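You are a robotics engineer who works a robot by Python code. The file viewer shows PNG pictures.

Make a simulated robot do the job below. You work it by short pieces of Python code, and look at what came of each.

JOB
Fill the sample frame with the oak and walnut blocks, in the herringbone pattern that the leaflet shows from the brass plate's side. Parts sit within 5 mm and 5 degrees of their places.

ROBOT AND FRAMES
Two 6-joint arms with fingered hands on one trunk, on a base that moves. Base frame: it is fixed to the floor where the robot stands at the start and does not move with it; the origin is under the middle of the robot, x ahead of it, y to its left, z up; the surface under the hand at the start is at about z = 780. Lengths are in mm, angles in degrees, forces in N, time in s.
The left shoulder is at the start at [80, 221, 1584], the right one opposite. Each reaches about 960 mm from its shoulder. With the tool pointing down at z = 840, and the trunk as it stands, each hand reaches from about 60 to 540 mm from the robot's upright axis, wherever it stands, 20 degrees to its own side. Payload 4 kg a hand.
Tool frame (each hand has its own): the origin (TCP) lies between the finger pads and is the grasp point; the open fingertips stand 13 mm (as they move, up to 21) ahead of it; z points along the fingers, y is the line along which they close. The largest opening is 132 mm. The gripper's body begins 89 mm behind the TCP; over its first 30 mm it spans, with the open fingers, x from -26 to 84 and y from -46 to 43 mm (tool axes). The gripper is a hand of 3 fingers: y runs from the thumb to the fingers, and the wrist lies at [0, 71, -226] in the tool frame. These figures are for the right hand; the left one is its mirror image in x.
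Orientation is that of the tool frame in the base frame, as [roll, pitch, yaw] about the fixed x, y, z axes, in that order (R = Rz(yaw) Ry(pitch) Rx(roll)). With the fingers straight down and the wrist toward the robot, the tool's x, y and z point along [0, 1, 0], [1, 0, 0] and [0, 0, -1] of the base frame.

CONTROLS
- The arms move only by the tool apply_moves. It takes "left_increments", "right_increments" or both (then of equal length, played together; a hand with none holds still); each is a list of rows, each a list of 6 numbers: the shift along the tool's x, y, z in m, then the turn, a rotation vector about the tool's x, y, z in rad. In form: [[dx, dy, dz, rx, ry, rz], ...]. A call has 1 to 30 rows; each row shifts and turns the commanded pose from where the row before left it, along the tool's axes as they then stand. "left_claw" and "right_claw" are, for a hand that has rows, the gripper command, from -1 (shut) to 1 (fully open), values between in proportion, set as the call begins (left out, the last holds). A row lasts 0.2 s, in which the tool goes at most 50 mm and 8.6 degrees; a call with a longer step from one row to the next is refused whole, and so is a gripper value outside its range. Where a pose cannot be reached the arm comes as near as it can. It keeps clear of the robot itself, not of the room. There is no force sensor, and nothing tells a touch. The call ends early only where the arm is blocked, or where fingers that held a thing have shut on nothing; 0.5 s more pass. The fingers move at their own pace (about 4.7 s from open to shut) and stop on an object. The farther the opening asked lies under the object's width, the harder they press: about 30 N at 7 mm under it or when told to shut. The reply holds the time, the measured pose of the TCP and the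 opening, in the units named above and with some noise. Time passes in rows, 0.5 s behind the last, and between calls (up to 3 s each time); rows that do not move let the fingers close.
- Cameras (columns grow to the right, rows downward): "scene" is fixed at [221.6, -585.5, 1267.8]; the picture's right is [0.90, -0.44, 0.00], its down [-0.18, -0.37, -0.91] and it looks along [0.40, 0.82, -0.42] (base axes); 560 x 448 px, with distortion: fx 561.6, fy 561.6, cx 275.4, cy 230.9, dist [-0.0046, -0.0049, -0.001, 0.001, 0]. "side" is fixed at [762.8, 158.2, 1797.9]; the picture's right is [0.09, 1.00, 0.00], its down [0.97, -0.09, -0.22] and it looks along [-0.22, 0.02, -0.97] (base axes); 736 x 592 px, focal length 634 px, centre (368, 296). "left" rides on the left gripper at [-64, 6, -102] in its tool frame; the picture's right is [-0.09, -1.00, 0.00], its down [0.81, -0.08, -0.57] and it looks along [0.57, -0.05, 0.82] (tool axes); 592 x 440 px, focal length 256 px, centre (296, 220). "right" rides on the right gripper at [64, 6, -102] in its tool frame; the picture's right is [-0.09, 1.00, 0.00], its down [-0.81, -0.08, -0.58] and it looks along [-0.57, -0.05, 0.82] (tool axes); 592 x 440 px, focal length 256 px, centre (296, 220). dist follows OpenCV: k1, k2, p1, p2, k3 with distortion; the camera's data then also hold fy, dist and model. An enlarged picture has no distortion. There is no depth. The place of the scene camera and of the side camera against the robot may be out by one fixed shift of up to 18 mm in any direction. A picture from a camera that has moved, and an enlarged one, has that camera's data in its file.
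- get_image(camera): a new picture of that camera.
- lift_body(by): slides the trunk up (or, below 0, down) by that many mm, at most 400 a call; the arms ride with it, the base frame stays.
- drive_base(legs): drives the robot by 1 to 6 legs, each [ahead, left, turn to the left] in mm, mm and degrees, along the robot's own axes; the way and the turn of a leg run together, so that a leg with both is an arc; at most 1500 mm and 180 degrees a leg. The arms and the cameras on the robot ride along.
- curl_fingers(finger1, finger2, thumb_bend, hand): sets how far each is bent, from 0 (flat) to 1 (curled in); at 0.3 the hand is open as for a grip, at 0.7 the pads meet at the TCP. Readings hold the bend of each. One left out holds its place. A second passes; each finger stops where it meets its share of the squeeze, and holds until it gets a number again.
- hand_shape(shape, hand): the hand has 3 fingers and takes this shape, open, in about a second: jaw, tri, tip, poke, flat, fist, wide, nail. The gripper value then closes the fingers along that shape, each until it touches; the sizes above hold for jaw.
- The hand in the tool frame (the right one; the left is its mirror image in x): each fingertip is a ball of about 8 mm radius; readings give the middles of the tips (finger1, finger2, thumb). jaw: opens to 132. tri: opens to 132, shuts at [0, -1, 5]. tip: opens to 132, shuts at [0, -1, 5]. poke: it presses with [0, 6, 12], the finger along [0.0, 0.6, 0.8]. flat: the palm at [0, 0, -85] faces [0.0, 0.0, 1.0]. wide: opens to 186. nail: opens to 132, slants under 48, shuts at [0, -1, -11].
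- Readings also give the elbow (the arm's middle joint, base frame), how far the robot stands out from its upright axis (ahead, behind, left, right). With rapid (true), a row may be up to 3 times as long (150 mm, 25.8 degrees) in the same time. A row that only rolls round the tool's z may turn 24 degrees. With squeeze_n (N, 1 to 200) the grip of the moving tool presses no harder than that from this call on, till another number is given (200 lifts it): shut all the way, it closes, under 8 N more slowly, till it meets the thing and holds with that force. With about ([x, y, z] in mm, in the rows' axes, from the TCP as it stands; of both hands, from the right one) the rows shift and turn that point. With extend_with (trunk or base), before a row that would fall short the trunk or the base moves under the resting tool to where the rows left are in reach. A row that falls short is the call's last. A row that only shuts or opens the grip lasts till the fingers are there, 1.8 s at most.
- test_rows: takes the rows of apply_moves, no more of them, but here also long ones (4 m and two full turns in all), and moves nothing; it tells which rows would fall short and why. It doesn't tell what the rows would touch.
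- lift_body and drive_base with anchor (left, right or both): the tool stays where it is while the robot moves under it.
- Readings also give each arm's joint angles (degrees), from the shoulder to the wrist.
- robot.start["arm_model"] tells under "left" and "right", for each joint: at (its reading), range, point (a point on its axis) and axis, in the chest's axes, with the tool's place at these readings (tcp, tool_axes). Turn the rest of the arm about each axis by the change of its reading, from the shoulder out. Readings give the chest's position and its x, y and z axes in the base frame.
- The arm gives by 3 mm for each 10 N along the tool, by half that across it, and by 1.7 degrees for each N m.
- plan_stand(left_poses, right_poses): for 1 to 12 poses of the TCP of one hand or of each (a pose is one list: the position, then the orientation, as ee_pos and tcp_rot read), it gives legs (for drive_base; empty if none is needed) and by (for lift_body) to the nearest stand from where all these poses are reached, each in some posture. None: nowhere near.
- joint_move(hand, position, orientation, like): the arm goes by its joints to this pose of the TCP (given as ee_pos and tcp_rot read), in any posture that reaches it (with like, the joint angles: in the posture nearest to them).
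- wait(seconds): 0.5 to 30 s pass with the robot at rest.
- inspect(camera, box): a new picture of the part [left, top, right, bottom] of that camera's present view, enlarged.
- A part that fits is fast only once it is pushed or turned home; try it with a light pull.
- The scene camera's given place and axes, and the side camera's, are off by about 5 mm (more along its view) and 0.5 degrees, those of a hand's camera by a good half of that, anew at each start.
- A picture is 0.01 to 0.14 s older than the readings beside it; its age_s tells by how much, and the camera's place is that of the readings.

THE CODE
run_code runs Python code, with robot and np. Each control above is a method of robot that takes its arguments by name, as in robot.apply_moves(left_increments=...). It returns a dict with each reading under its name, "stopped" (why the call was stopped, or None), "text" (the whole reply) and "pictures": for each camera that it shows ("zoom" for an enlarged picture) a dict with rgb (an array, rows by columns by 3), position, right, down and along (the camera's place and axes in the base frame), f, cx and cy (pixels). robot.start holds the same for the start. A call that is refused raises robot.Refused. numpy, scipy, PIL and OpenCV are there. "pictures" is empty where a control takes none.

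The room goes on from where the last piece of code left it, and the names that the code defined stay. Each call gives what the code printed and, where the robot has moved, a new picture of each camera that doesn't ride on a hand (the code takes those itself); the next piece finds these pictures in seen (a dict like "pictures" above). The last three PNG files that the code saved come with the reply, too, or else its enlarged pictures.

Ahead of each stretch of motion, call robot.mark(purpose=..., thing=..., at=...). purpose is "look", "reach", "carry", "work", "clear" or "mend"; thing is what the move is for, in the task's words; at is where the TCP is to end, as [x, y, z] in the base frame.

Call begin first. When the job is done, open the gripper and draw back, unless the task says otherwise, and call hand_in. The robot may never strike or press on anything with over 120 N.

Request:
begin()

```text
The code runs in /workdir/runs/start0.
t: 0.0
left_ee_pos: [728.9, 221.4, 1052.8]
left_tcp_rot: [151.4, 0.0, 90.0]
left_finger_gap: 131.9
left_shape: jaw
left_bend: [0.3, 0.3, 0.3]
left_fingertips: [[-12.3, 73.8, 5.1], [12.5, 73.9, 4.4], [0.4, -75.3, 3.8]]
left_joint angles: [0.0, 36.6, 0.0, 56.8, 0.0, -104.6, 0.0]
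left_elbow: [334.6, 221.6, 1305.0]
right_ee_pos: [660.3, -68.7, 1075.4]
right_tcp_rot: [-179.8, 0.0, 89.9]
right_finger_gap: 131.9
right_shape: jaw
right_bend: [0.3, 0.3, 0.3]
right_fingertips: [[11.7, 73.9, 4.9], [-12.1, 73.9, 5.3], [-0.3, -75.0, 4.1]]
right_joint angles: [-13.2, 58.4, 0.0, 18.4, 9.3, -115.6, 14.3]
right_elbow: [410.8, -143.7, 1417.2]
trunk travel left (down, up): [-836.0, 4.0]
robot x, y, heading: [0.8, -0.3, 0.3]
stands out: [807.0, 290.0, 293.0, 306.0]
chest position: [6.1, 1.0, 1583.6]
chest axes: [[1.0, 0.0, -0.0039], [0.0, 1.0, -0.0005], [0.0039, 0.0005, 1.0]]
at 0 s; pictures: scene, side
```

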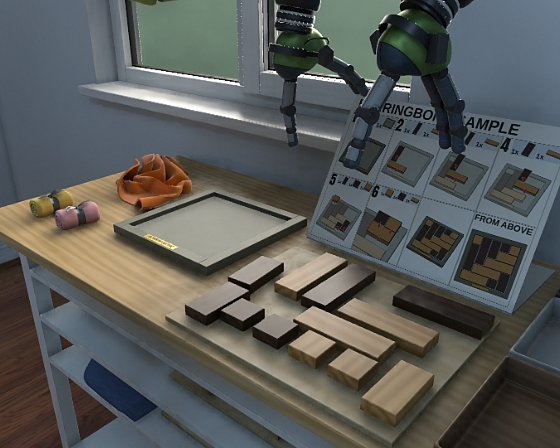

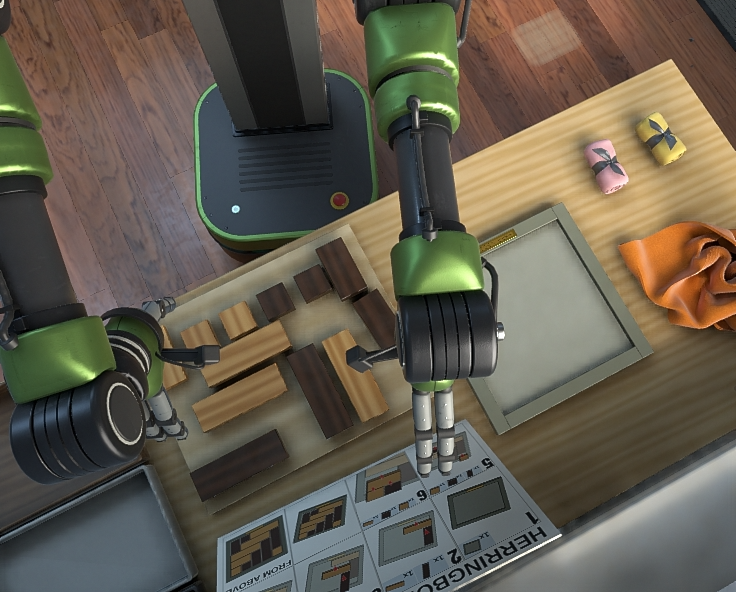

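```python
from PIL import Image
import cv2
def save(p,name):
    Image.fromarray(np.asarray(p['rgb']).astype(np.uint8)).save(name)
print(robot.start.keys())
print(robot.start['arm_model'])
r=robot.inspect(camera='scene',box=[300,90,560,320]); z=r['pictures']['zoom']; print({k:v for k,v in z.items() if k!='rgb'}, z['rgb'].shape); save(z,'a.png')
r=robot.inspect(camera='scene',box=[440,205,550,305]); save(r['pictures']['zoom'],'b.png')
r=robot.inspect(camera='side',box=[210,480,360,592]); save(r['pictures']['zoom'],'c.png')
```

```text
dict_keys(['stopped', 'text', 't', 'left_ee_pos', 'left_tcp_rot', 'left_finger_gap', 'left_shape', 'left_bend', 'left_fingertips', 'left_joint angles', 'left_elbow', 'right_ee_pos', 'right_tcp_rot', 'right_finger_gap', 'right_shape', 'right_bend', 'right_fingertips', 'right_joint angles', 'right_elbow', 'trunk travel left (down, up)', 'robot x, y, heading', 'stands out', 'chest position', 'chest axes', 'pictures', 'arm_model'])
{'left': {'at': [0.0, 36.61, 0.0, 56.78, 0.0, -104.58, -0.01], 'range': [[-107.0, 107.0], [-66.0, 124.0], [0.0, 0.0], [2.0, 147.0], [-164.0, 164.0], [-115.0, 115.0], [-172.0, 172.0]], 'point': [[73.4, 220.1, 104.1], [73.8, 220.1, 0.5], [141.3, 220.1, -89.5], [329.0, 220.2, -276.9], [440.6, 220.2, -307.9], [672.7, 220.2, -293.2], [659.4, 220.3, -361.9]], 'axis': [[-0.0039, -0.0005, 1.0], [0.0, -1.0, -0.0005], [0.0, 0.0, 0.0], [0.0, -1.0, -0.0005], [-0.998, 0.0, -0.063], [0.0, -1.0, -0.0005], [0.1903, -0.0005, 0.9817]], 'slides': [False, False, False, False, False, False, False], 'tcp': [720.4, 220.3, -524.8], 'tool_axes': [[0.0001, 1.0, 0.0005], [0.8744, -0.0003, 0.4852], [0.4852, 0.0004, -0.8744]]}, 'right': {'at': [-13.2, 58.37, 0.0, 18.37, 9.33, -115.58, 14.26], 'range': [[-107.0, 107.0], [-66.0, 124.0], [0.0, 0.0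], [2.0, 147.0], [-164.0, 164.0], [-115.0, 115.0], [-172.0, 172.0]], 'point': [[73.4, -221.6, 103.9], [73.8, -221.6, 0.3], [167.3, -199.7, -58.3], [404.7, -144.0, -162.7], [500.2, -121.7, -224.3], [720.8, -70.0, -276.8], [676.1, -70.0, -330.7]], 'axis': [[0.0039, 0.0005, -1.0], [0.2283, -0.9736, 0.0004], [0.0, 0.0, 0.0], [0.2283, -0.9736, 0.0004], [0.9485, 0.2223, -0.2255], [0.1897, -0.9691, -0.1574], [-0.6382, 0.0001, -0.7698]], 'slides': [False, False, False, False, False, False, False], 'tcp': [651.4, -69.9, -502.8], 'tool_axes': [[-0.0001, 1.0, 0.0003], [1.0, 0.0001, 0.0059], [0.0059, 0.0003, -1.0]]}}
{'position': array([ 221.6, -585.5, 1267.8]), 'right': array([ 0.8977, -0.4406,  0.    ]), 'down': array([-0.1832, -0.3733, -0.9095]), 'along': array([ 0.4007,  0.8164, -0.4158]), 'f': 1086.6, 'cx': -4.7, 'cy': 272.4, 'age_s': 0.044} (445, 560, 3)
at 0 s; pictures: a.png, b.png, c.png
```

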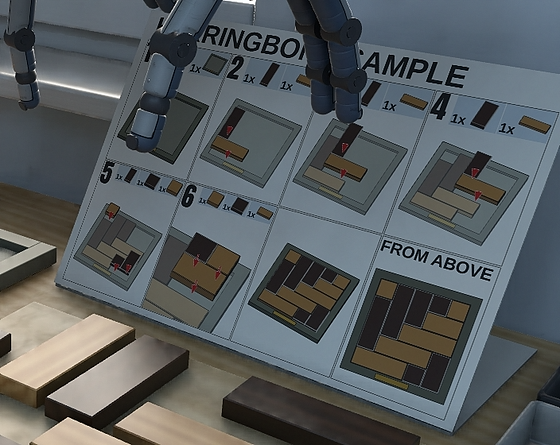

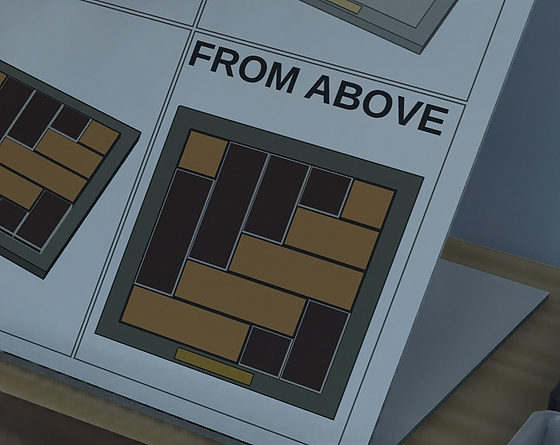

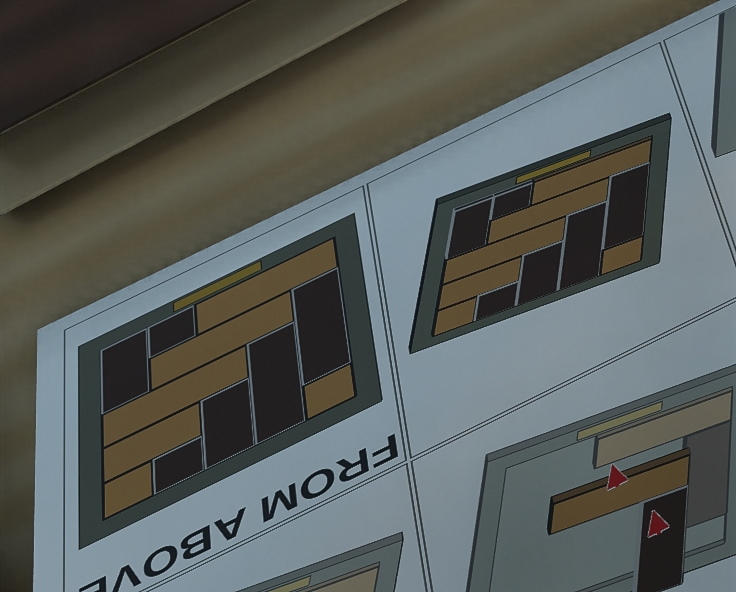

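```python
for i,b in enumerate([[375,108,480,195],[460,125,560,215],[315,170,420,260]]):
    r=robot.inspect(camera='scene',box=b); save(r['pictures']['zoom'],f'{"abc"[i]}.png')
```

```text
at 0 s; pictures: a.png, b.png, c.png
```

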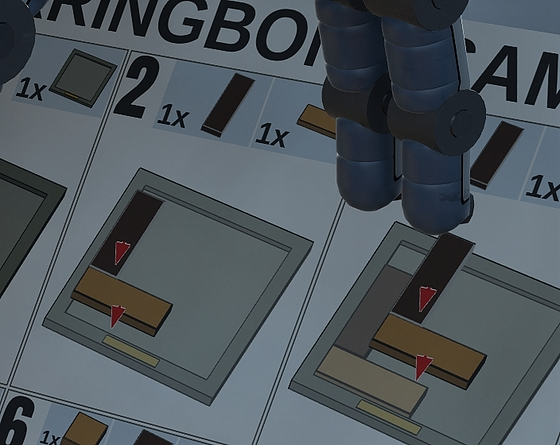

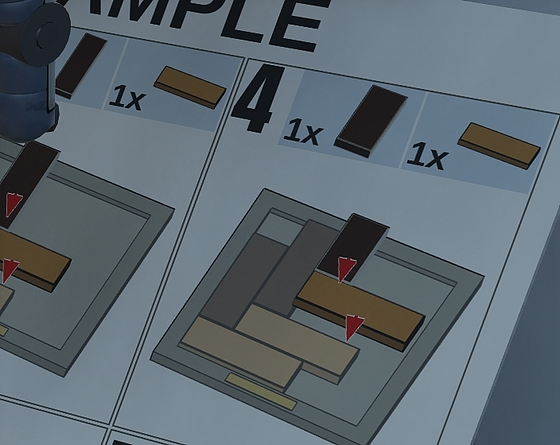

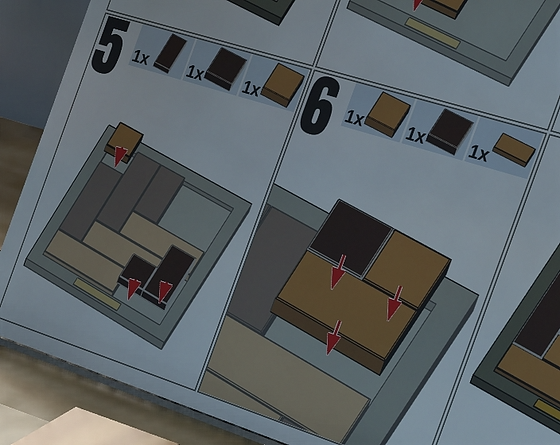

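```python
P0={}
for i,c in enumerate(['left','right']):
    r=robot.get_image(camera=c); P0[c]=r['pictures'][c]; save(r['pictures'][c],f'{"abc"[i]}.png')
    print({k:v for k,v in P0[c].items() if k!='rgb'})
r=robot.inspect(camera='side',box=[130,210,430,530]); save(r['pictures']['zoom'],'c.png')
```

```text
{'position': array([ 684.6,  159.3, 1144.9]), 'right': array([-0.8742, -0.0927, -0.4766]), 'down': array([-0.3417,  0.8151,  0.4679]), 'along': array([ 0.3451,  0.5719, -0.7442]), 'f': 256.1, 'cx': 296.0, 'cy': 220.0, 'age_s': 0.04}
{'position': array([ 666.3,   -4.8, 1177.9]), 'right': array([ 0.9956, -0.0939, -0.0017]), 'down': array([-0.0759, -0.8144,  0.5753]), 'along': array([-0.0554, -0.5726, -0.8179]), 'f': 256.1, 'cx': 296.0, 'cy': 220.0, 'age_s': 0.026}
at 0 s; pictures: a.png, b.png, c.png
```

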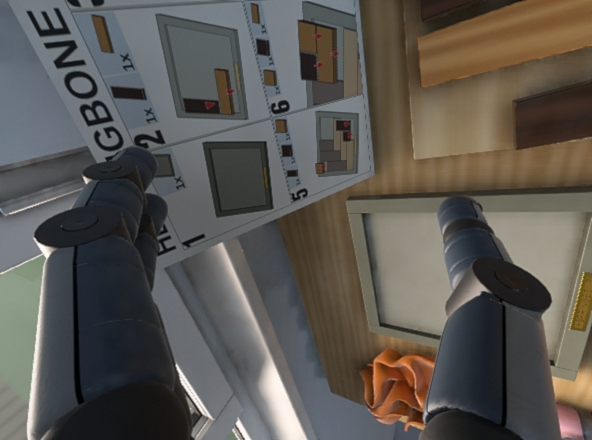

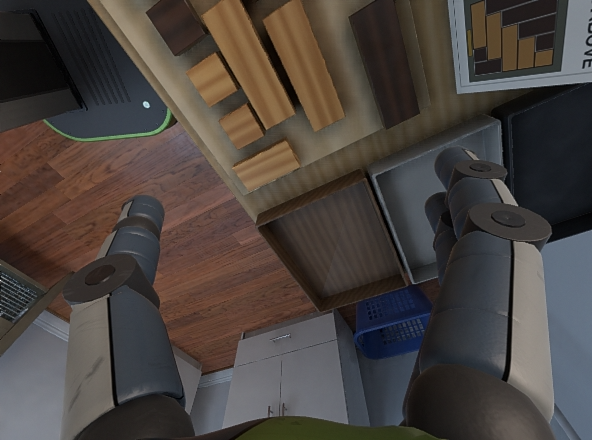

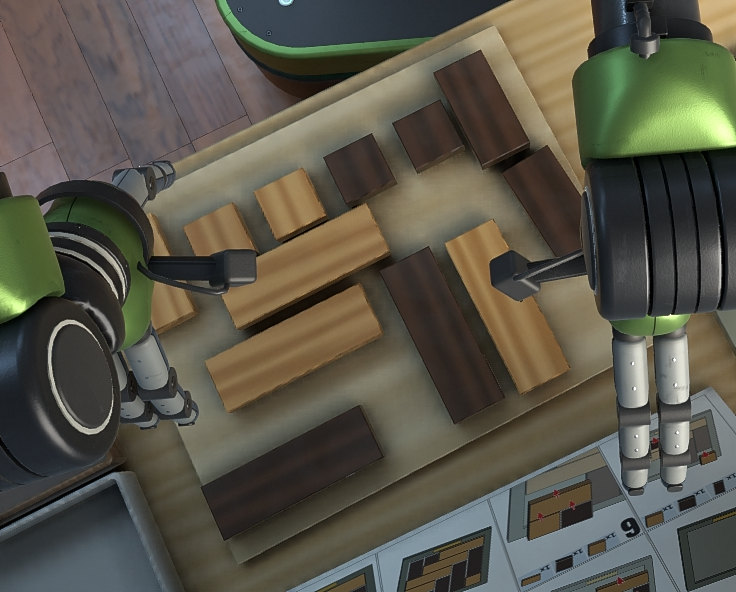

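```python
Z={}
def zoom(cam,box,key,fn=None):
    r=robot.inspect(camera=cam,box=box); p=r['pictures']['zoom']; Z[key]=p
    if fn: save(p,fn)
    return p
zoom('side',[450,190,670,440],'s_frame','a.png')
zoom('scene',[100,170,320,290],'c_frame','b.png')
zoom('scene',[160,235,510,448],'c_blocks','c.png')
for k in Z: print(k,{a:b for a,b in Z[k].items() if a!='rgb'})
print({k:{a:b for a,b in v.items() if a!='rgb'} for k,v in robot.start['pictures'].items()})
```

```text
s_frame {'position': array([ 762.8,  158.2, 1797.9]), 'right': array([0.0875, 0.9962, 0.    ]), 'down': array([ 0.9709, -0.0853, -0.224 ]), 'along': array([-0.2231,  0.0196, -0.9746]), 'f': 1502.1, 'cx': -86.7, 'cy': 251.0, 'age_s': 0.029}
c_frame {'position': array([ 221.6, -585.5, 1267.8]), 'right': array([ 0.8977, -0.4406,  0.    ]), 'down': array([-0.1832, -0.3733, -0.9095]), 'along': array([ 0.4007,  0.8164, -0.4158]), 'f': 1427.7, 'cx': 446.5, 'cy': 224.7, 'age_s': 0.044}
c_blocks {'position': array([ 221.6, -585.5, 1267.8]), 'right': array([ 0.8977, -0.4406,  0.    ]), 'down': array([-0.1832, -0.3733, -0.9095]), 'along': array([ 0.4007,  0.8164, -0.4158]), 'f': 897.0, 'cx': 184.8, 'cy': 74.6, 'age_s': 0.044}
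{'scene': {'position': array([ 221.6, -585.5, 1267.8]), 'right': array([ 0.8977, -0.4406,  0.    ]), 'down': array([-0.1832, -0.3733, -0.9095]), 'along': array([ 0.4007,  0.8164, -0.4158]), 'f': 561.6, 'cx': 275.4, 'cy': 230.9, 'fy': 561.6, 'dist': array([-0.0046, -0.0049, -0.001 ,  0.001 ,  0.    ]), 'model': 'radial', 'age_s': 0.044}, 'right': {'position': array([ 666.3,   -4.8, 1177.9]), 'right': array([ 0.9956, -0.0939, -0.0017]), 'down': array([-0.0759, -0.8144,  0.5753]), 'along': array([-0.0554, -0.5726, -0.8179]), 'f': 256.1, 'cx': 296.0, 'cy': 220.0, 'age_s': 0.026}, 'left': {'position': array([ 684.6,  159.3, 1144.9]), 'right': array([-0.8742, -0.0927, -0.4766]), 'down': array([-0.3417,  0.8151,  0.4679]), 'along': array([ 0.3451,  0.5719, -0.7442]), 'f': 256.1, 'cx': 296.0, 'cy': 220.0, 'age_s': 0.04}, 'side': {'position': array([ 762.8,  158.2, 1797.9]), 'right': array([0.0875, 0.9962, 0.    ]), 'down': array([ 0.9709, -0.0853, -0.224 ]), 'along': array([-0.2231,  0.0196, -0.9746]), 'f': 634.3, 'cx': 368.0, 'cy': 296.0, 'age_s': 0.029}}
at 0 s; pictures: a.png, b.png, c.png
```

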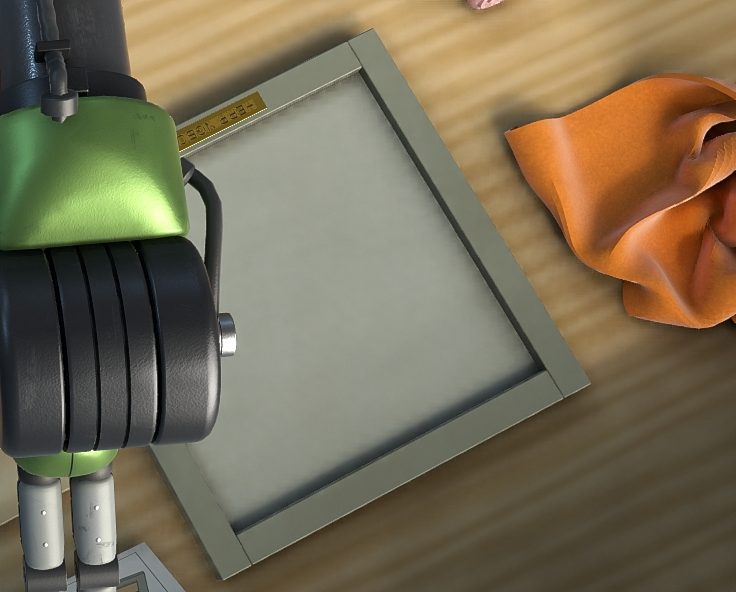

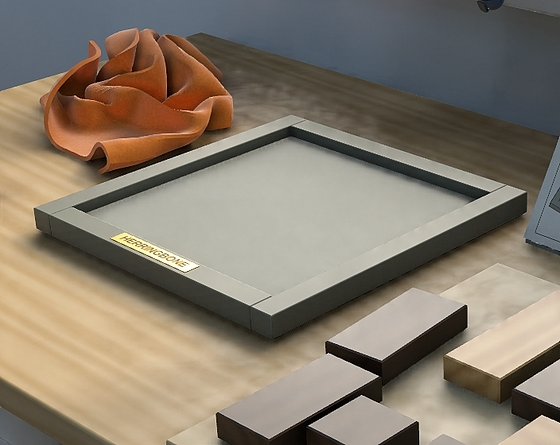

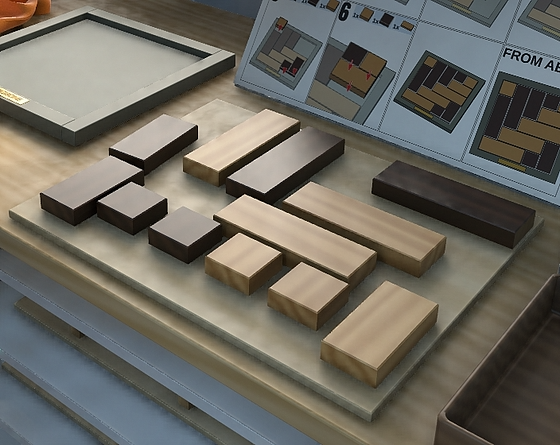

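```python
import time
CAM={'scene':(560,448,561.6,275.4,230.9),'side':(736,592,634.3,368,296),'left':(592,440,256.1,296,220),'right':(592,440,256.1,296,220)}
def mosaic(cam,box,s=4):
    W,H,f,cx,cy=CAM[cam]
    l,t,r_,b=box
    tw,th=W/s,H/s
    nx=int(np.ceil((r_-l-tw)/(tw*0.94)))+1 if r_-l>tw else 1
    ny=int(np.ceil((b-t-th)/(th*0.94)))+1 if b-t>th else 1
    xs=np.linspace(l,max(l,r_-tw),nx); ys=np.linspace(t,max(t,b-th),ny)
    OW,OH=int((r_-l)*s),int((b-t)*s)
    F=f*s; CX=(cx-l)*s; CY=(cy-t)*s
    acc=np.zeros((OH,OW,3),np.float32); wt=np.zeros((OH,OW),np.float32)
    ps=[]
    for y in ys:
        for x in xs:
            x=min(x,W-tw); y=min(y,H-th)
            p=robot.inspect(camera=cam,box=[float(x),float(y),float(x+tw),float(y+th)])['pictures']['zoom']
            k=F/p['f']
            # pixel centres at +0.5
            M=np.array([[k,0,CX-k*p['cx']+0.5*k-0.5],[0,k,CY-k*p['cy']+0.5*k-0.5]])
            h,w=p['rgb'].shape[:2]
            ww=np.minimum.outer(np.minimum(np.arange(h),np.arange(h)[::-1]),np.minimum(np.arange(w),np.arange(w)[::-1])).astype(np.float32)
            ww=np.clip(ww,0.01,20)
            im=cv2.warpAffine(p['rgb'].astype(np.float32),M,(OW,OH),flags=cv2.INTER_LINEAR,borderMode=cv2.BORDER_REPLICATE)
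            w2=cv2.warpAffine(ww,M,(OW,OH),flags=cv2.INTER_LINEAR)
            acc+=im*w2[...,None]; wt+=w2; ps.append(p)
    out={k:np.mean([p[k] for p in ps],0) for k in ['position','right','down','along']}
    out.update(rgb=(acc/np.maximum(wt,1e-6)[...,None]).clip(0,255).astype(np.uint8),f=F,cx=CX,cy=CY)
    return out
t0=time.time()
Ms=mosaic('side',[120,180,680,530],4)
Mc=mosaic('scene',[100,180,520,448],4)
print(time.time()-t0, Ms['rgb'].shape, Mc['rgb'].shape)
save(Ms,'a.png'); save(Mc,'b.png')
```

```text
16.63763451576233 (1400, 2240, 3) (1072, 1680, 3)
at 0 s; pictures: b.png
```

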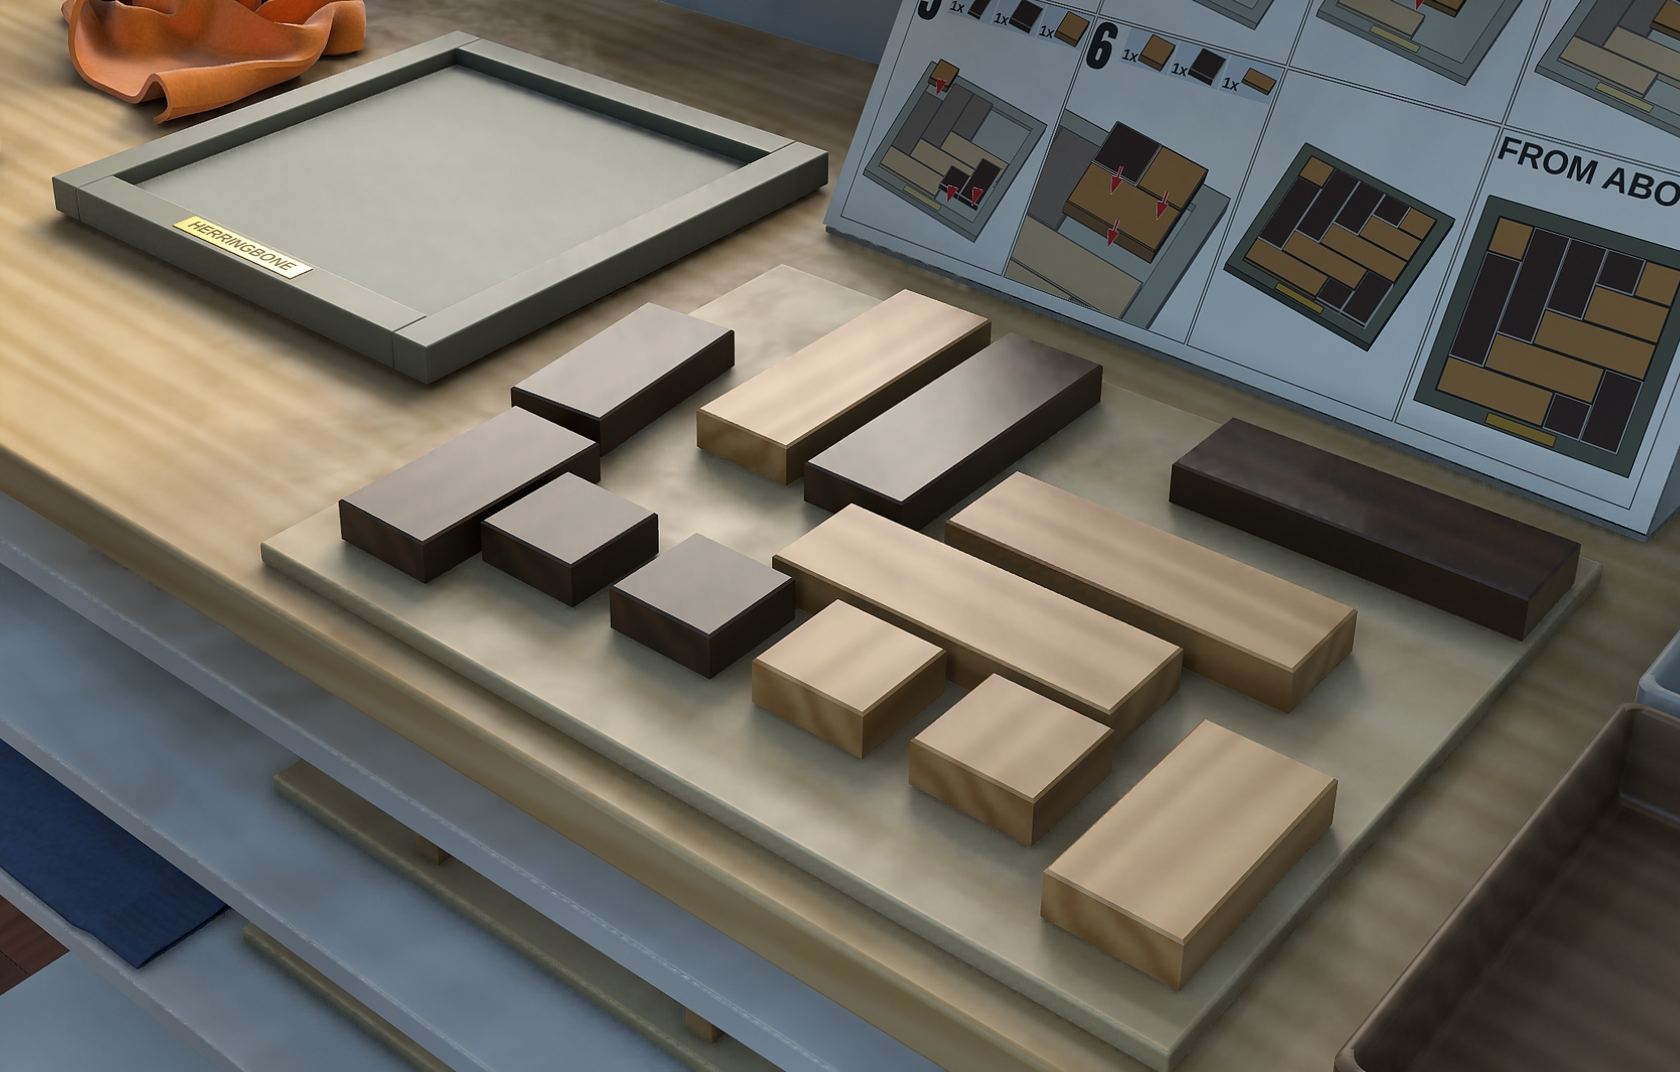

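View /workdir/runs/start0/a.png

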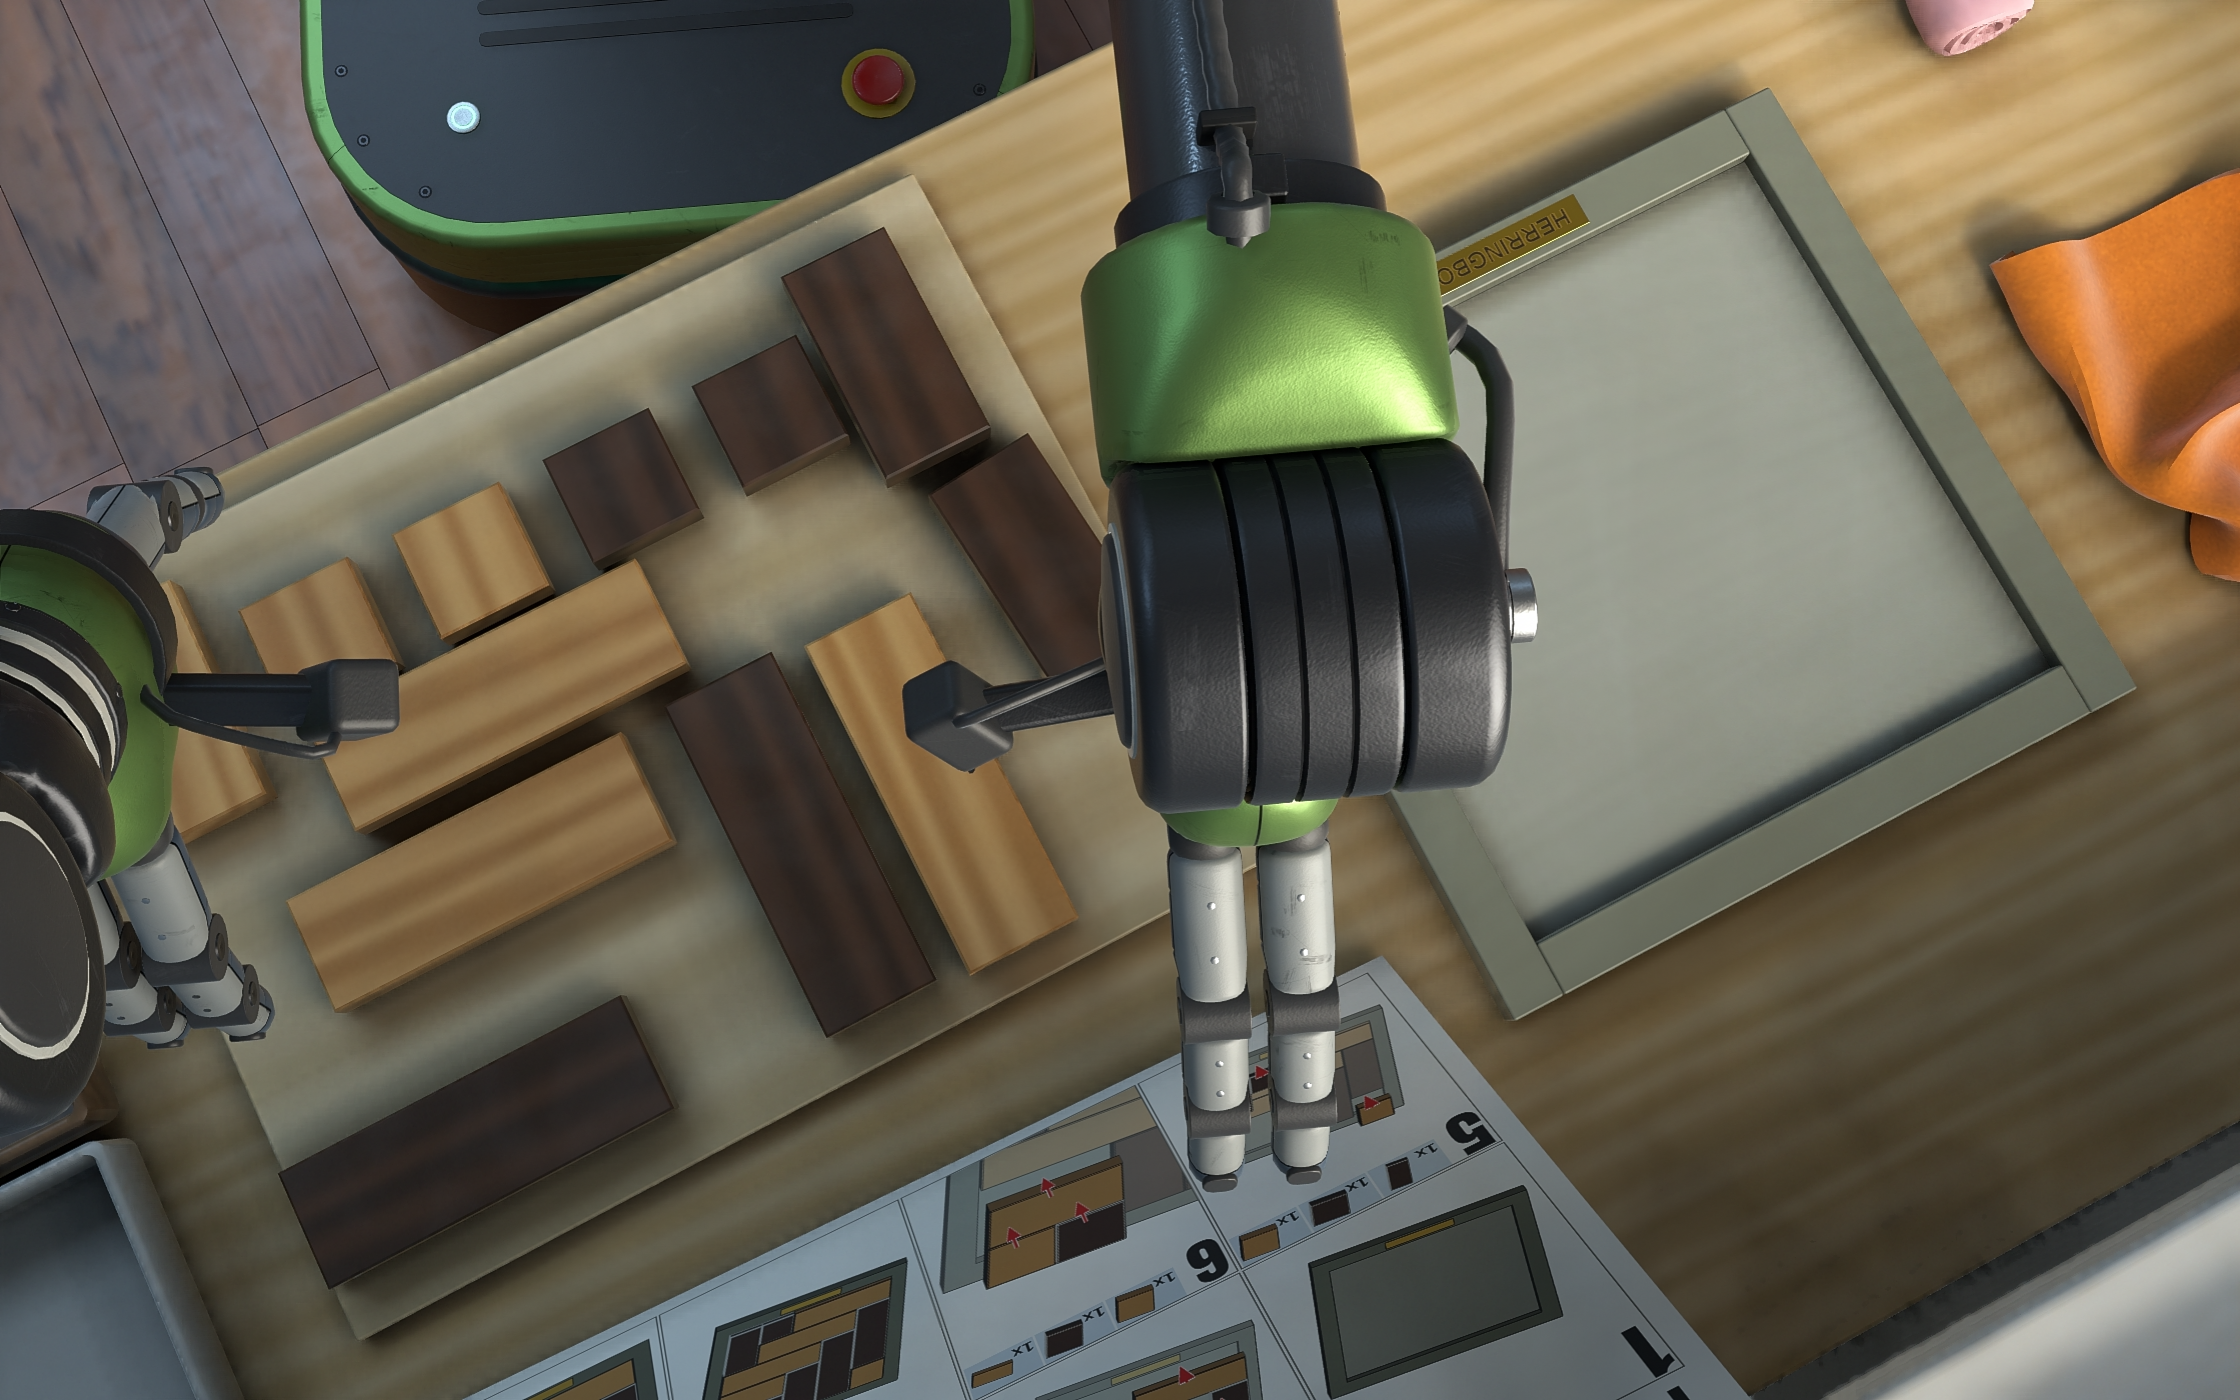

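```python
Ml=mosaic('left',[280,0,592,440],3)
Mr=mosaic('right',[100,0,592,260],3)
save(Ml,'l0.png'); save(Mr,'r0.png')
print({k:v for k,v in Ml.items() if k!='rgb'}); print({k:v for k,v in Mr.items() if k!='rgb'})
```

```text
{'position': array([ 684.6,  159.3, 1144.9]), 'right': array([-0.8742, -0.0927, -0.4766]), 'down': array([-0.3417,  0.8151,  0.4679]), 'along': array([ 0.3451,  0.5719, -0.7442]), 'f': 768.3000000000001, 'cx': 48, 'cy': 660}
{'position': array([ 666.3,   -4.8, 1177.9]), 'right': array([ 0.9956, -0.0939, -0.0017]), 'down': array([-0.0759, -0.8144,  0.5753]), 'along': array([-0.0554, -0.5726, -0.8179]), 'f': 768.3000000000001, 'cx': 588, 'cy': 660}
at 0 s; pictures: l0.png, r0.png
```

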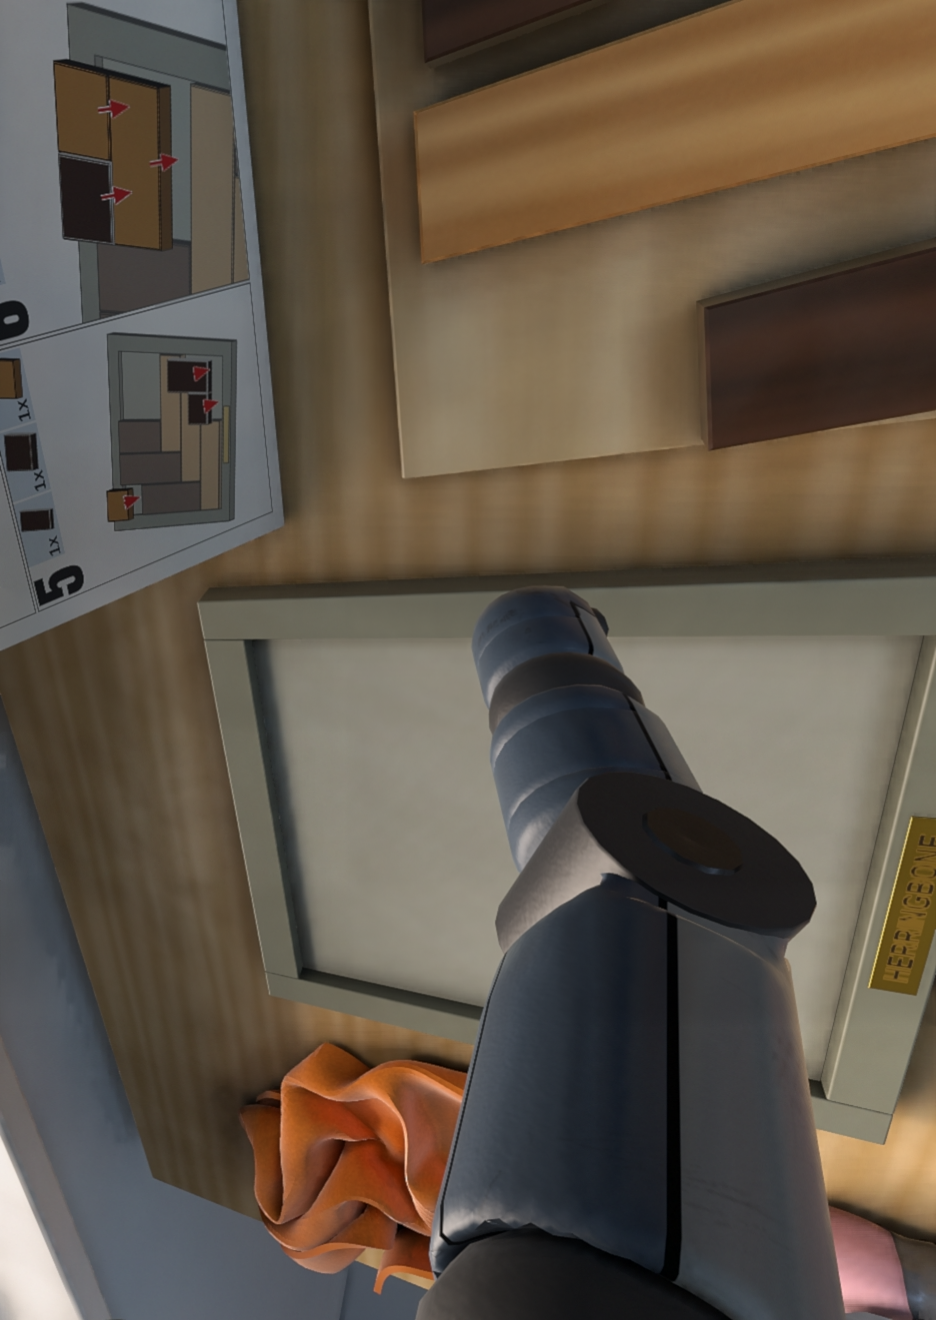

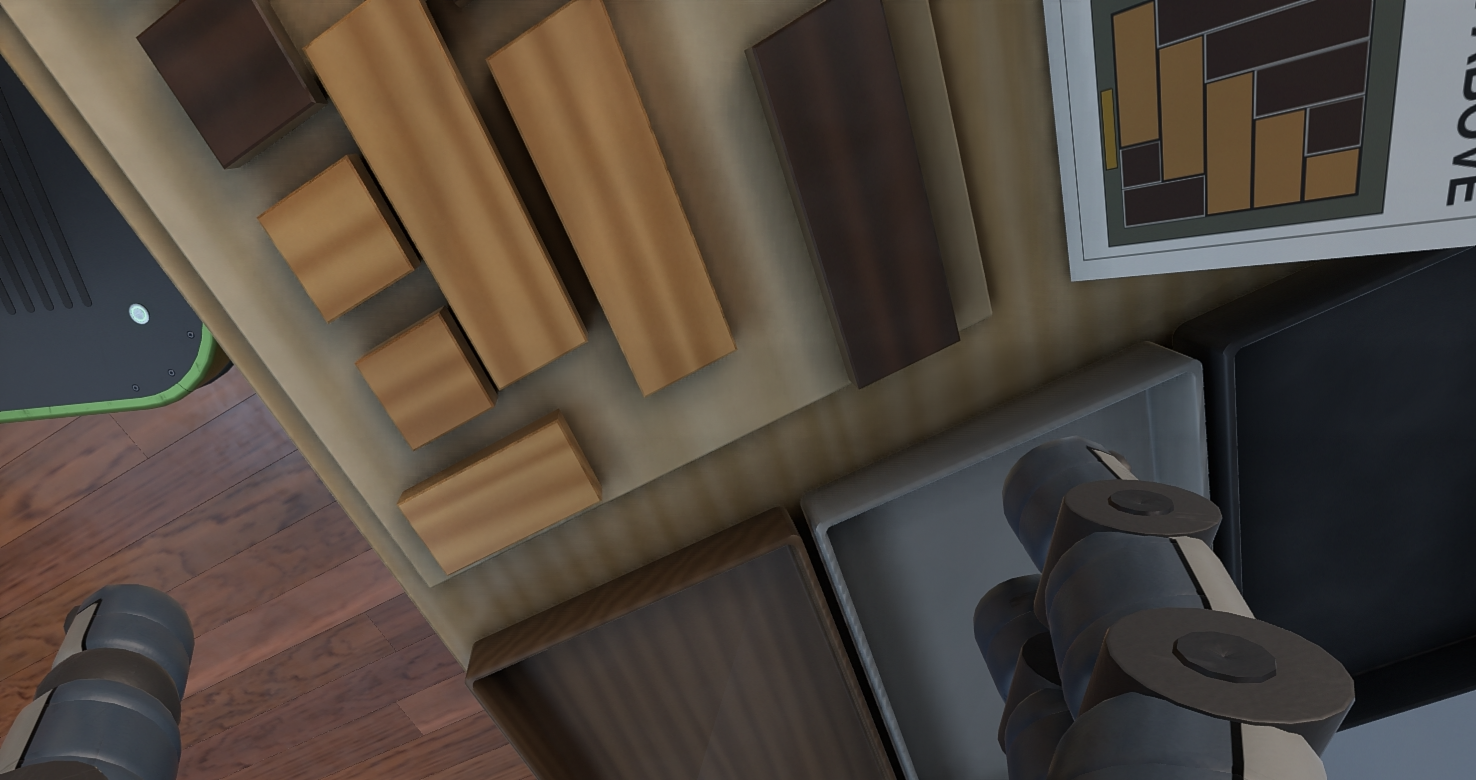

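```python
from scipy.optimize import least_squares
from scipy.spatial.transform import Rotation as Rot
np.set_printoptions(precision=2,suppress=True,linewidth=160)
def camR(p):
    R=np.array([p['right'],p['down'],p['along']]).T
    U,_,Vt=np.linalg.svd(R); return U@Vt
def proj(p,X):
    X=np.asarray(X,float); c=(X-p['position'])@camR(p)
    return np.stack([p['f']*c[...,0]/c[...,2]+p['cx'],p['f']*c[...,1]/c[...,2]+p['cy']],-1)
def back(p,uv,z):
    uv=np.asarray(uv,float); d=np.stack([(uv[...,0]-p['cx'])/p['f'],(uv[...,1]-p['cy'])/p['f'],np.ones(uv.shape[:-1])],-1)@camR(p).T
    return p['position']+d*((z-p['position'][2])/d[...,2])[...,None]
def adj(p,d):
    q=dict(p); R=Rot.from_rotvec(np.radians(d[3:6])).as_matrix()@camR(p)
    q['position']=p['position']+d[:3]; q['right'],q['down'],q['along']=R.T; return q
obs={'c':{
'W2a':dict(FL=(340,500),FR=(424,541),BR=(599,442),BL=(516,406),fl=(341,538),fr=(425,583)),
'W2b':dict(FL=(511,388),FR=(601,419),BR=(734,331),BL=(648,303),br=(734,364)),
'W1a':dict(FL=(482,521),FR=(572,564),BR=(658,514),BL=(569,472),fl=(483,559),fr=(573,606),br=(658,552)),
'W1b':dict(FL=(610,587),FR=(709,635),BR=(794,578),BL=(697,533),fl=(611,627),fr=(709,679)),
'O1a':dict(FL=(752,660),FR=(863,713),BR=(946,650),BL=(837,599),fr=(862,758),fl=(752,701)),
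'O1b':dict(FL=(910,741),FR=(1033,799),BR=(1114,729),BL=(994,673),fr=(1031,846)),
'O2':dict(FL=(1043,873),FR=(1184,941),BR=(1337,780),BL=(1205,720),fr=(1180,989),fl=(1041,916),br=(1333,822)),
'O3a':dict(FL=(697,410),FR=(786,446),BR=(991,321),BL=(905,289),fl=(697,446),fr=(786,485)),
'W3a':dict(FL=(804,464),FR=(903,503),BR=(1103,366),BL=(1009,333),br=(1101,400)),
'O3b':dict(FL=(773,557),FR=(1112,714),BR=(1183,649),BL=(852,503)),
'O3c':dict(FL=(946,521),FR=(1294,671),BR=(1357,609),BL=(1019,471),fr=(1290,713)),
'W3b':dict(FL=(1172,463),FR=(1527,599),BR=(1581,543),BL=(1232,418),fl=(1170,500),fr=(1523,640)),
'Fo':dict(FL=(52,178),FR=(428,347),BR=(828,152),BL=(460,31),fr=(429,385),br=(828,183),fl=(55,209)),
'Fi':dict(FL=(113,175),FR=(427,316),BR=(766,156),BL=(459,48),bl=(459,64)),
'B':dict(FL=(261,544),FR=(1168,1056),BR=(1602,564),BL=(781,264),fl=(262,561))},
's':{
'W2a':dict(FL=(884,228),FR=(782,276),BR=(886,476),BL=(990,426)),
'W1a':dict(FL=(796,336),FR=(692,386),BR=(745,485),BL=(848,434)),
'W1b':dict(FL=(649,408),FR=(543,460),BR=(595,564),BL=(702,512)),
'O1a':dict(FL=(499,482),FR=(394,533),BR=(444,637),BL=(551,586)),
'O1b':dict(FL=(348,558),FR=(240,609)),
'O3b':dict(FL=(637,560),BL=(689,665),BR=(358,829)),
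'O3c':dict(FL=(622,732),FR=(288,901),BR=(338,1011),BL=(675,842)),
'W3b':dict(FL=(623,996),FR=(279,1171),BR=(330,1288),BL=(674,1107)),
'W3a':dict(FL=(772,653),FR=(667,706),BR=(828,1036),BL=(934,980)),
'O3a':dict(FL=(910,593),FR=(806,646),BR=(971,974),BL=(1077,917)),
'W2b':dict(FL=(1028,434),FR=(929,494)),
'Fo':dict(FL=(1768,88),BL=(2135,687),BR=(1514,1019)),
'Fi':dict(FL=(1748,153),BL=(2060,666),BR=(1535,941)),
'B':dict(FL=(913,175),BR=(360,1339))},
'l':{'O3a':dict(BR=(415,113),BL=(423,263)),'W2b':dict(BR=(706,307),BL=(710,449)),'B':dict(BL=(403,477)),
'Fo':dict(BR=(199,602),BL=(270,994),FL=(886,1143)),'Fi':dict(BR=(243,640),BL=(299,978),FL=(826,1100))},
'r':{'W1b':dict(FL=(137,37),FR=(225,168),BR=(316,101)),
'O1a':dict(FL=(258,218),FR=(329,321),BR=(414,268),BL=(347,156)),
'O1b':dict(FL=(356,364),FR=(414,449),BR=(494,403),BL=(440,315)),
'O2':dict(FL=(398,506),FR=(447,575),BR=(600,499),BL=(558,420)),
'O3b':dict(FL=(304,48),FR=(500,389),BR=(586,341)),
'O3c':dict(FL=(488,60),FR=(646,396),BR=(735,348)),
'W3b':dict(FL=(752,49),FR=(859,389),BR=(960,340)),'B':dict(BR=(992,313),FR=(431,586))}}
BN=['W2a','W2b','W1a','W1b','O1a','O1b','O2','O3a','W3a','O3b','O3c','W3b']
cells={'W2a':(1,2),'W2b':(1,2),'W1a':(1,1),'W1b':(1,1),'O1a':(1,1),'O1b':(1,1),'O2':(1,2),'O3a':(1,3),'W3a':(1,3),'O3b':(3,1),'O3c':(3,1),'W3b':(3,1)}
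SG={'FL':(-1,-1),'FR':(1,-1),'BR':(1,1),'BL':(-1,1)}
def UV(a):
    a=np.radians(a); return np.array([np.sin(a),-np.cos(a),0]),np.array([np.cos(a),np.sin(a),0])  # right, depth; a = heading of depth axis
M0={'c':Mc,'s':Ms,'l':Ml,'r':Mr}
names=BN+['Fo','B']
x0=[]
for n in names:
    c=back(Mc,[obs['c'][n][k] for k in SG],805).mean(0); x0+= [c[0],c[1],23]
gn=['W','L2','L3','zt','zb','ztab','zf','zfl','Fo','Fi','Bu','Bv']
x0+=[45,90,135,808,788,780,800,790,280,235,400,300]+[0]*24
def unpack(x):
    pose={n:x[3*i:3*i+3] for i,n in enumerate(names)}; k=3*len(names)
    g=dict(zip(gn,x[k:k+len(gn)])); k+=len(gn)
    cd={c:x[k+6*i:k+6*i+6] for i,c in enumerate('cslr')}
    return pose,g,cd
def corner(n,k,pose,g):
    su,sv=SG[k.upper()]; top=k.isupper()
    if n in cells:
        L={1:g['W'],2:g['L2'],3:g['L3']}; a,b=L[cells[n][0]],L[cells[n][1]]; z=g['zt'] if top else g['zb']; p=pose[n]
    elif n=='Fo': a=b=g['Fo']; z=g['zf'] if top else g['ztab']; p=pose['Fo']
    elif n=='Fi': a=b=g['Fi']; z=g['zf'] if top else g['zfl']; p=pose['Fo']
    else: a,b=g['Bu'],g['Bv']; z=g['zb'] if top else g['ztab']; p=pose['B']
    u,v=UV(p[2]); return np.array([p[0],p[1],z])+u*su*a/2+v*sv*b/2
def res(x,det=False):
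    pose,g,cd=unpack(x); r=[]
    for c in obs:
        q=adj(M0[c],cd[c]); X=[];U=[];T=[]
        for n in obs[c]:
            for k,uv in obs[c][n].items(): X.append(corner(n,k,pose,g)); U.append(uv); T.append((c,n,k))
        e=proj(q,X)-np.array(U); r+=list((e/1.5).ravel())
        if det:
            print(c,np.sqrt((e**2).mean()))
            for t,ee in zip(T,e):
                if np.abs(ee).max()>3: print(t,ee)
    for c in 'cs': r+=list(cd[c][:3]/12)+list(cd[c][3:]/0.5)
    for c in 'lr': r+=list(cd[c][:3]/2)+list(cd[c][3:]/0.3)
    return np.array(r)
s=least_squares(res,np.array(x0,float),loss='soft_l1'); res(s.x,True)
pose,g,cd=unpack(s.x)
for n in pose: print(n,pose[n])
print({k:round(v,2) for k,v in g.items()}); print(cd)
```

```text
c 1.2588669599134559
('c', 'O2', 'FR') [-0.03  3.09]
('c', 'Fi', 'BR') [ 4.43 -1.91]
('c', 'Fi', 'BL') [-3.03  0.89]
('c', 'B', 'FR') [ 0.23 -5.47]
('c', 'B', 'fl') [ 0.25 -4.01]
s 1.145094947080901
('s', 'B', 'FL') [-3.81 -2.33]
l 0.959016888688591
r 0.9618948991201302
W2a [481.14 131.51  22.46]
W2b [573.06 187.36  27.69]
W1a [502.05  83.36  22.61]
W1b [527.51  22.23  22.51]
O1a [552.88 -39.33  22.77]
O1b [ 578.37 -101.11   22.53]
O2 [ 603.77 -162.74   22.56]
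O3a [656.06 139.78  22.41]
W3a [675.32  83.24  22.45]
O3b [607.43 -31.07  22.31]
O3c [676.17 -40.53  22.31]
W3b [776.98 -45.87  22.46]
Fo [581.45 430.52  22.14]
B [623.07  25.03  22.62]
{'W': np.float64(46.83), 'L2': np.float64(94.7), 'L3': np.float64(142.9), 'zt': np.float64(806.32), 'zb': np.float64(788.99), 'ztab': np.float64(782.14), 'zf': np.float64(800.65), 'zfl': np.float64(791.12), 'Fo': np.float64(283.29), 'Fi': np.float64(240.07), 'Bu': np.float64(397.17), 'Bv': np.float64(318.95)}
{'c': array([ 6.76,  0.08, -0.91,  0.12,  0.43, -0.34]), 's': array([-4.35, -7.19,  3.76,  0.02, -0.06,  0.16]), 'l': array([ 1.03,  0.03, -0.82, -0.  , -0.17, -0.14]), 'r': array([-1.1 ,  0.14,  0.73, -0.15,  0.08,  0.26])}
at 0 s; pictures: none, as the robot has not moved
```

```python
def zat(cam,X,s=6,key=None,fn=None,up=2):
    W,H,f,cx,cy=CAM[cam]
    p=robot.get_image(camera=cam)['pictures'][cam] if cam in('left','right') else robot.start['pictures'][cam]
    u,v=proj(p,X); w,h=W/s,H/s
    l=min(max(u-w/2,0),W-w); t=min(max(v-h/2,0),H-h)
    z=robot.inspect(camera=cam,box=[float(l),float(t),float(l+w),float(t+h)])['pictures']['zoom']
    if fn: Image.fromarray(cv2.resize(z['rgb'],None,fx=up,fy=up,interpolation=cv2.INTER_CUBIC)).save(fn)
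    return z
zat('scene',[572,-101,800],fn='a.png')
zat('scene',corner('Fi','BL',pose,g),fn='b.png')
zat('scene',[660,-69,1100],s=3,fn='c.png')
```

```text
at 0 s; pictures: a.png, b.png, c.png
```

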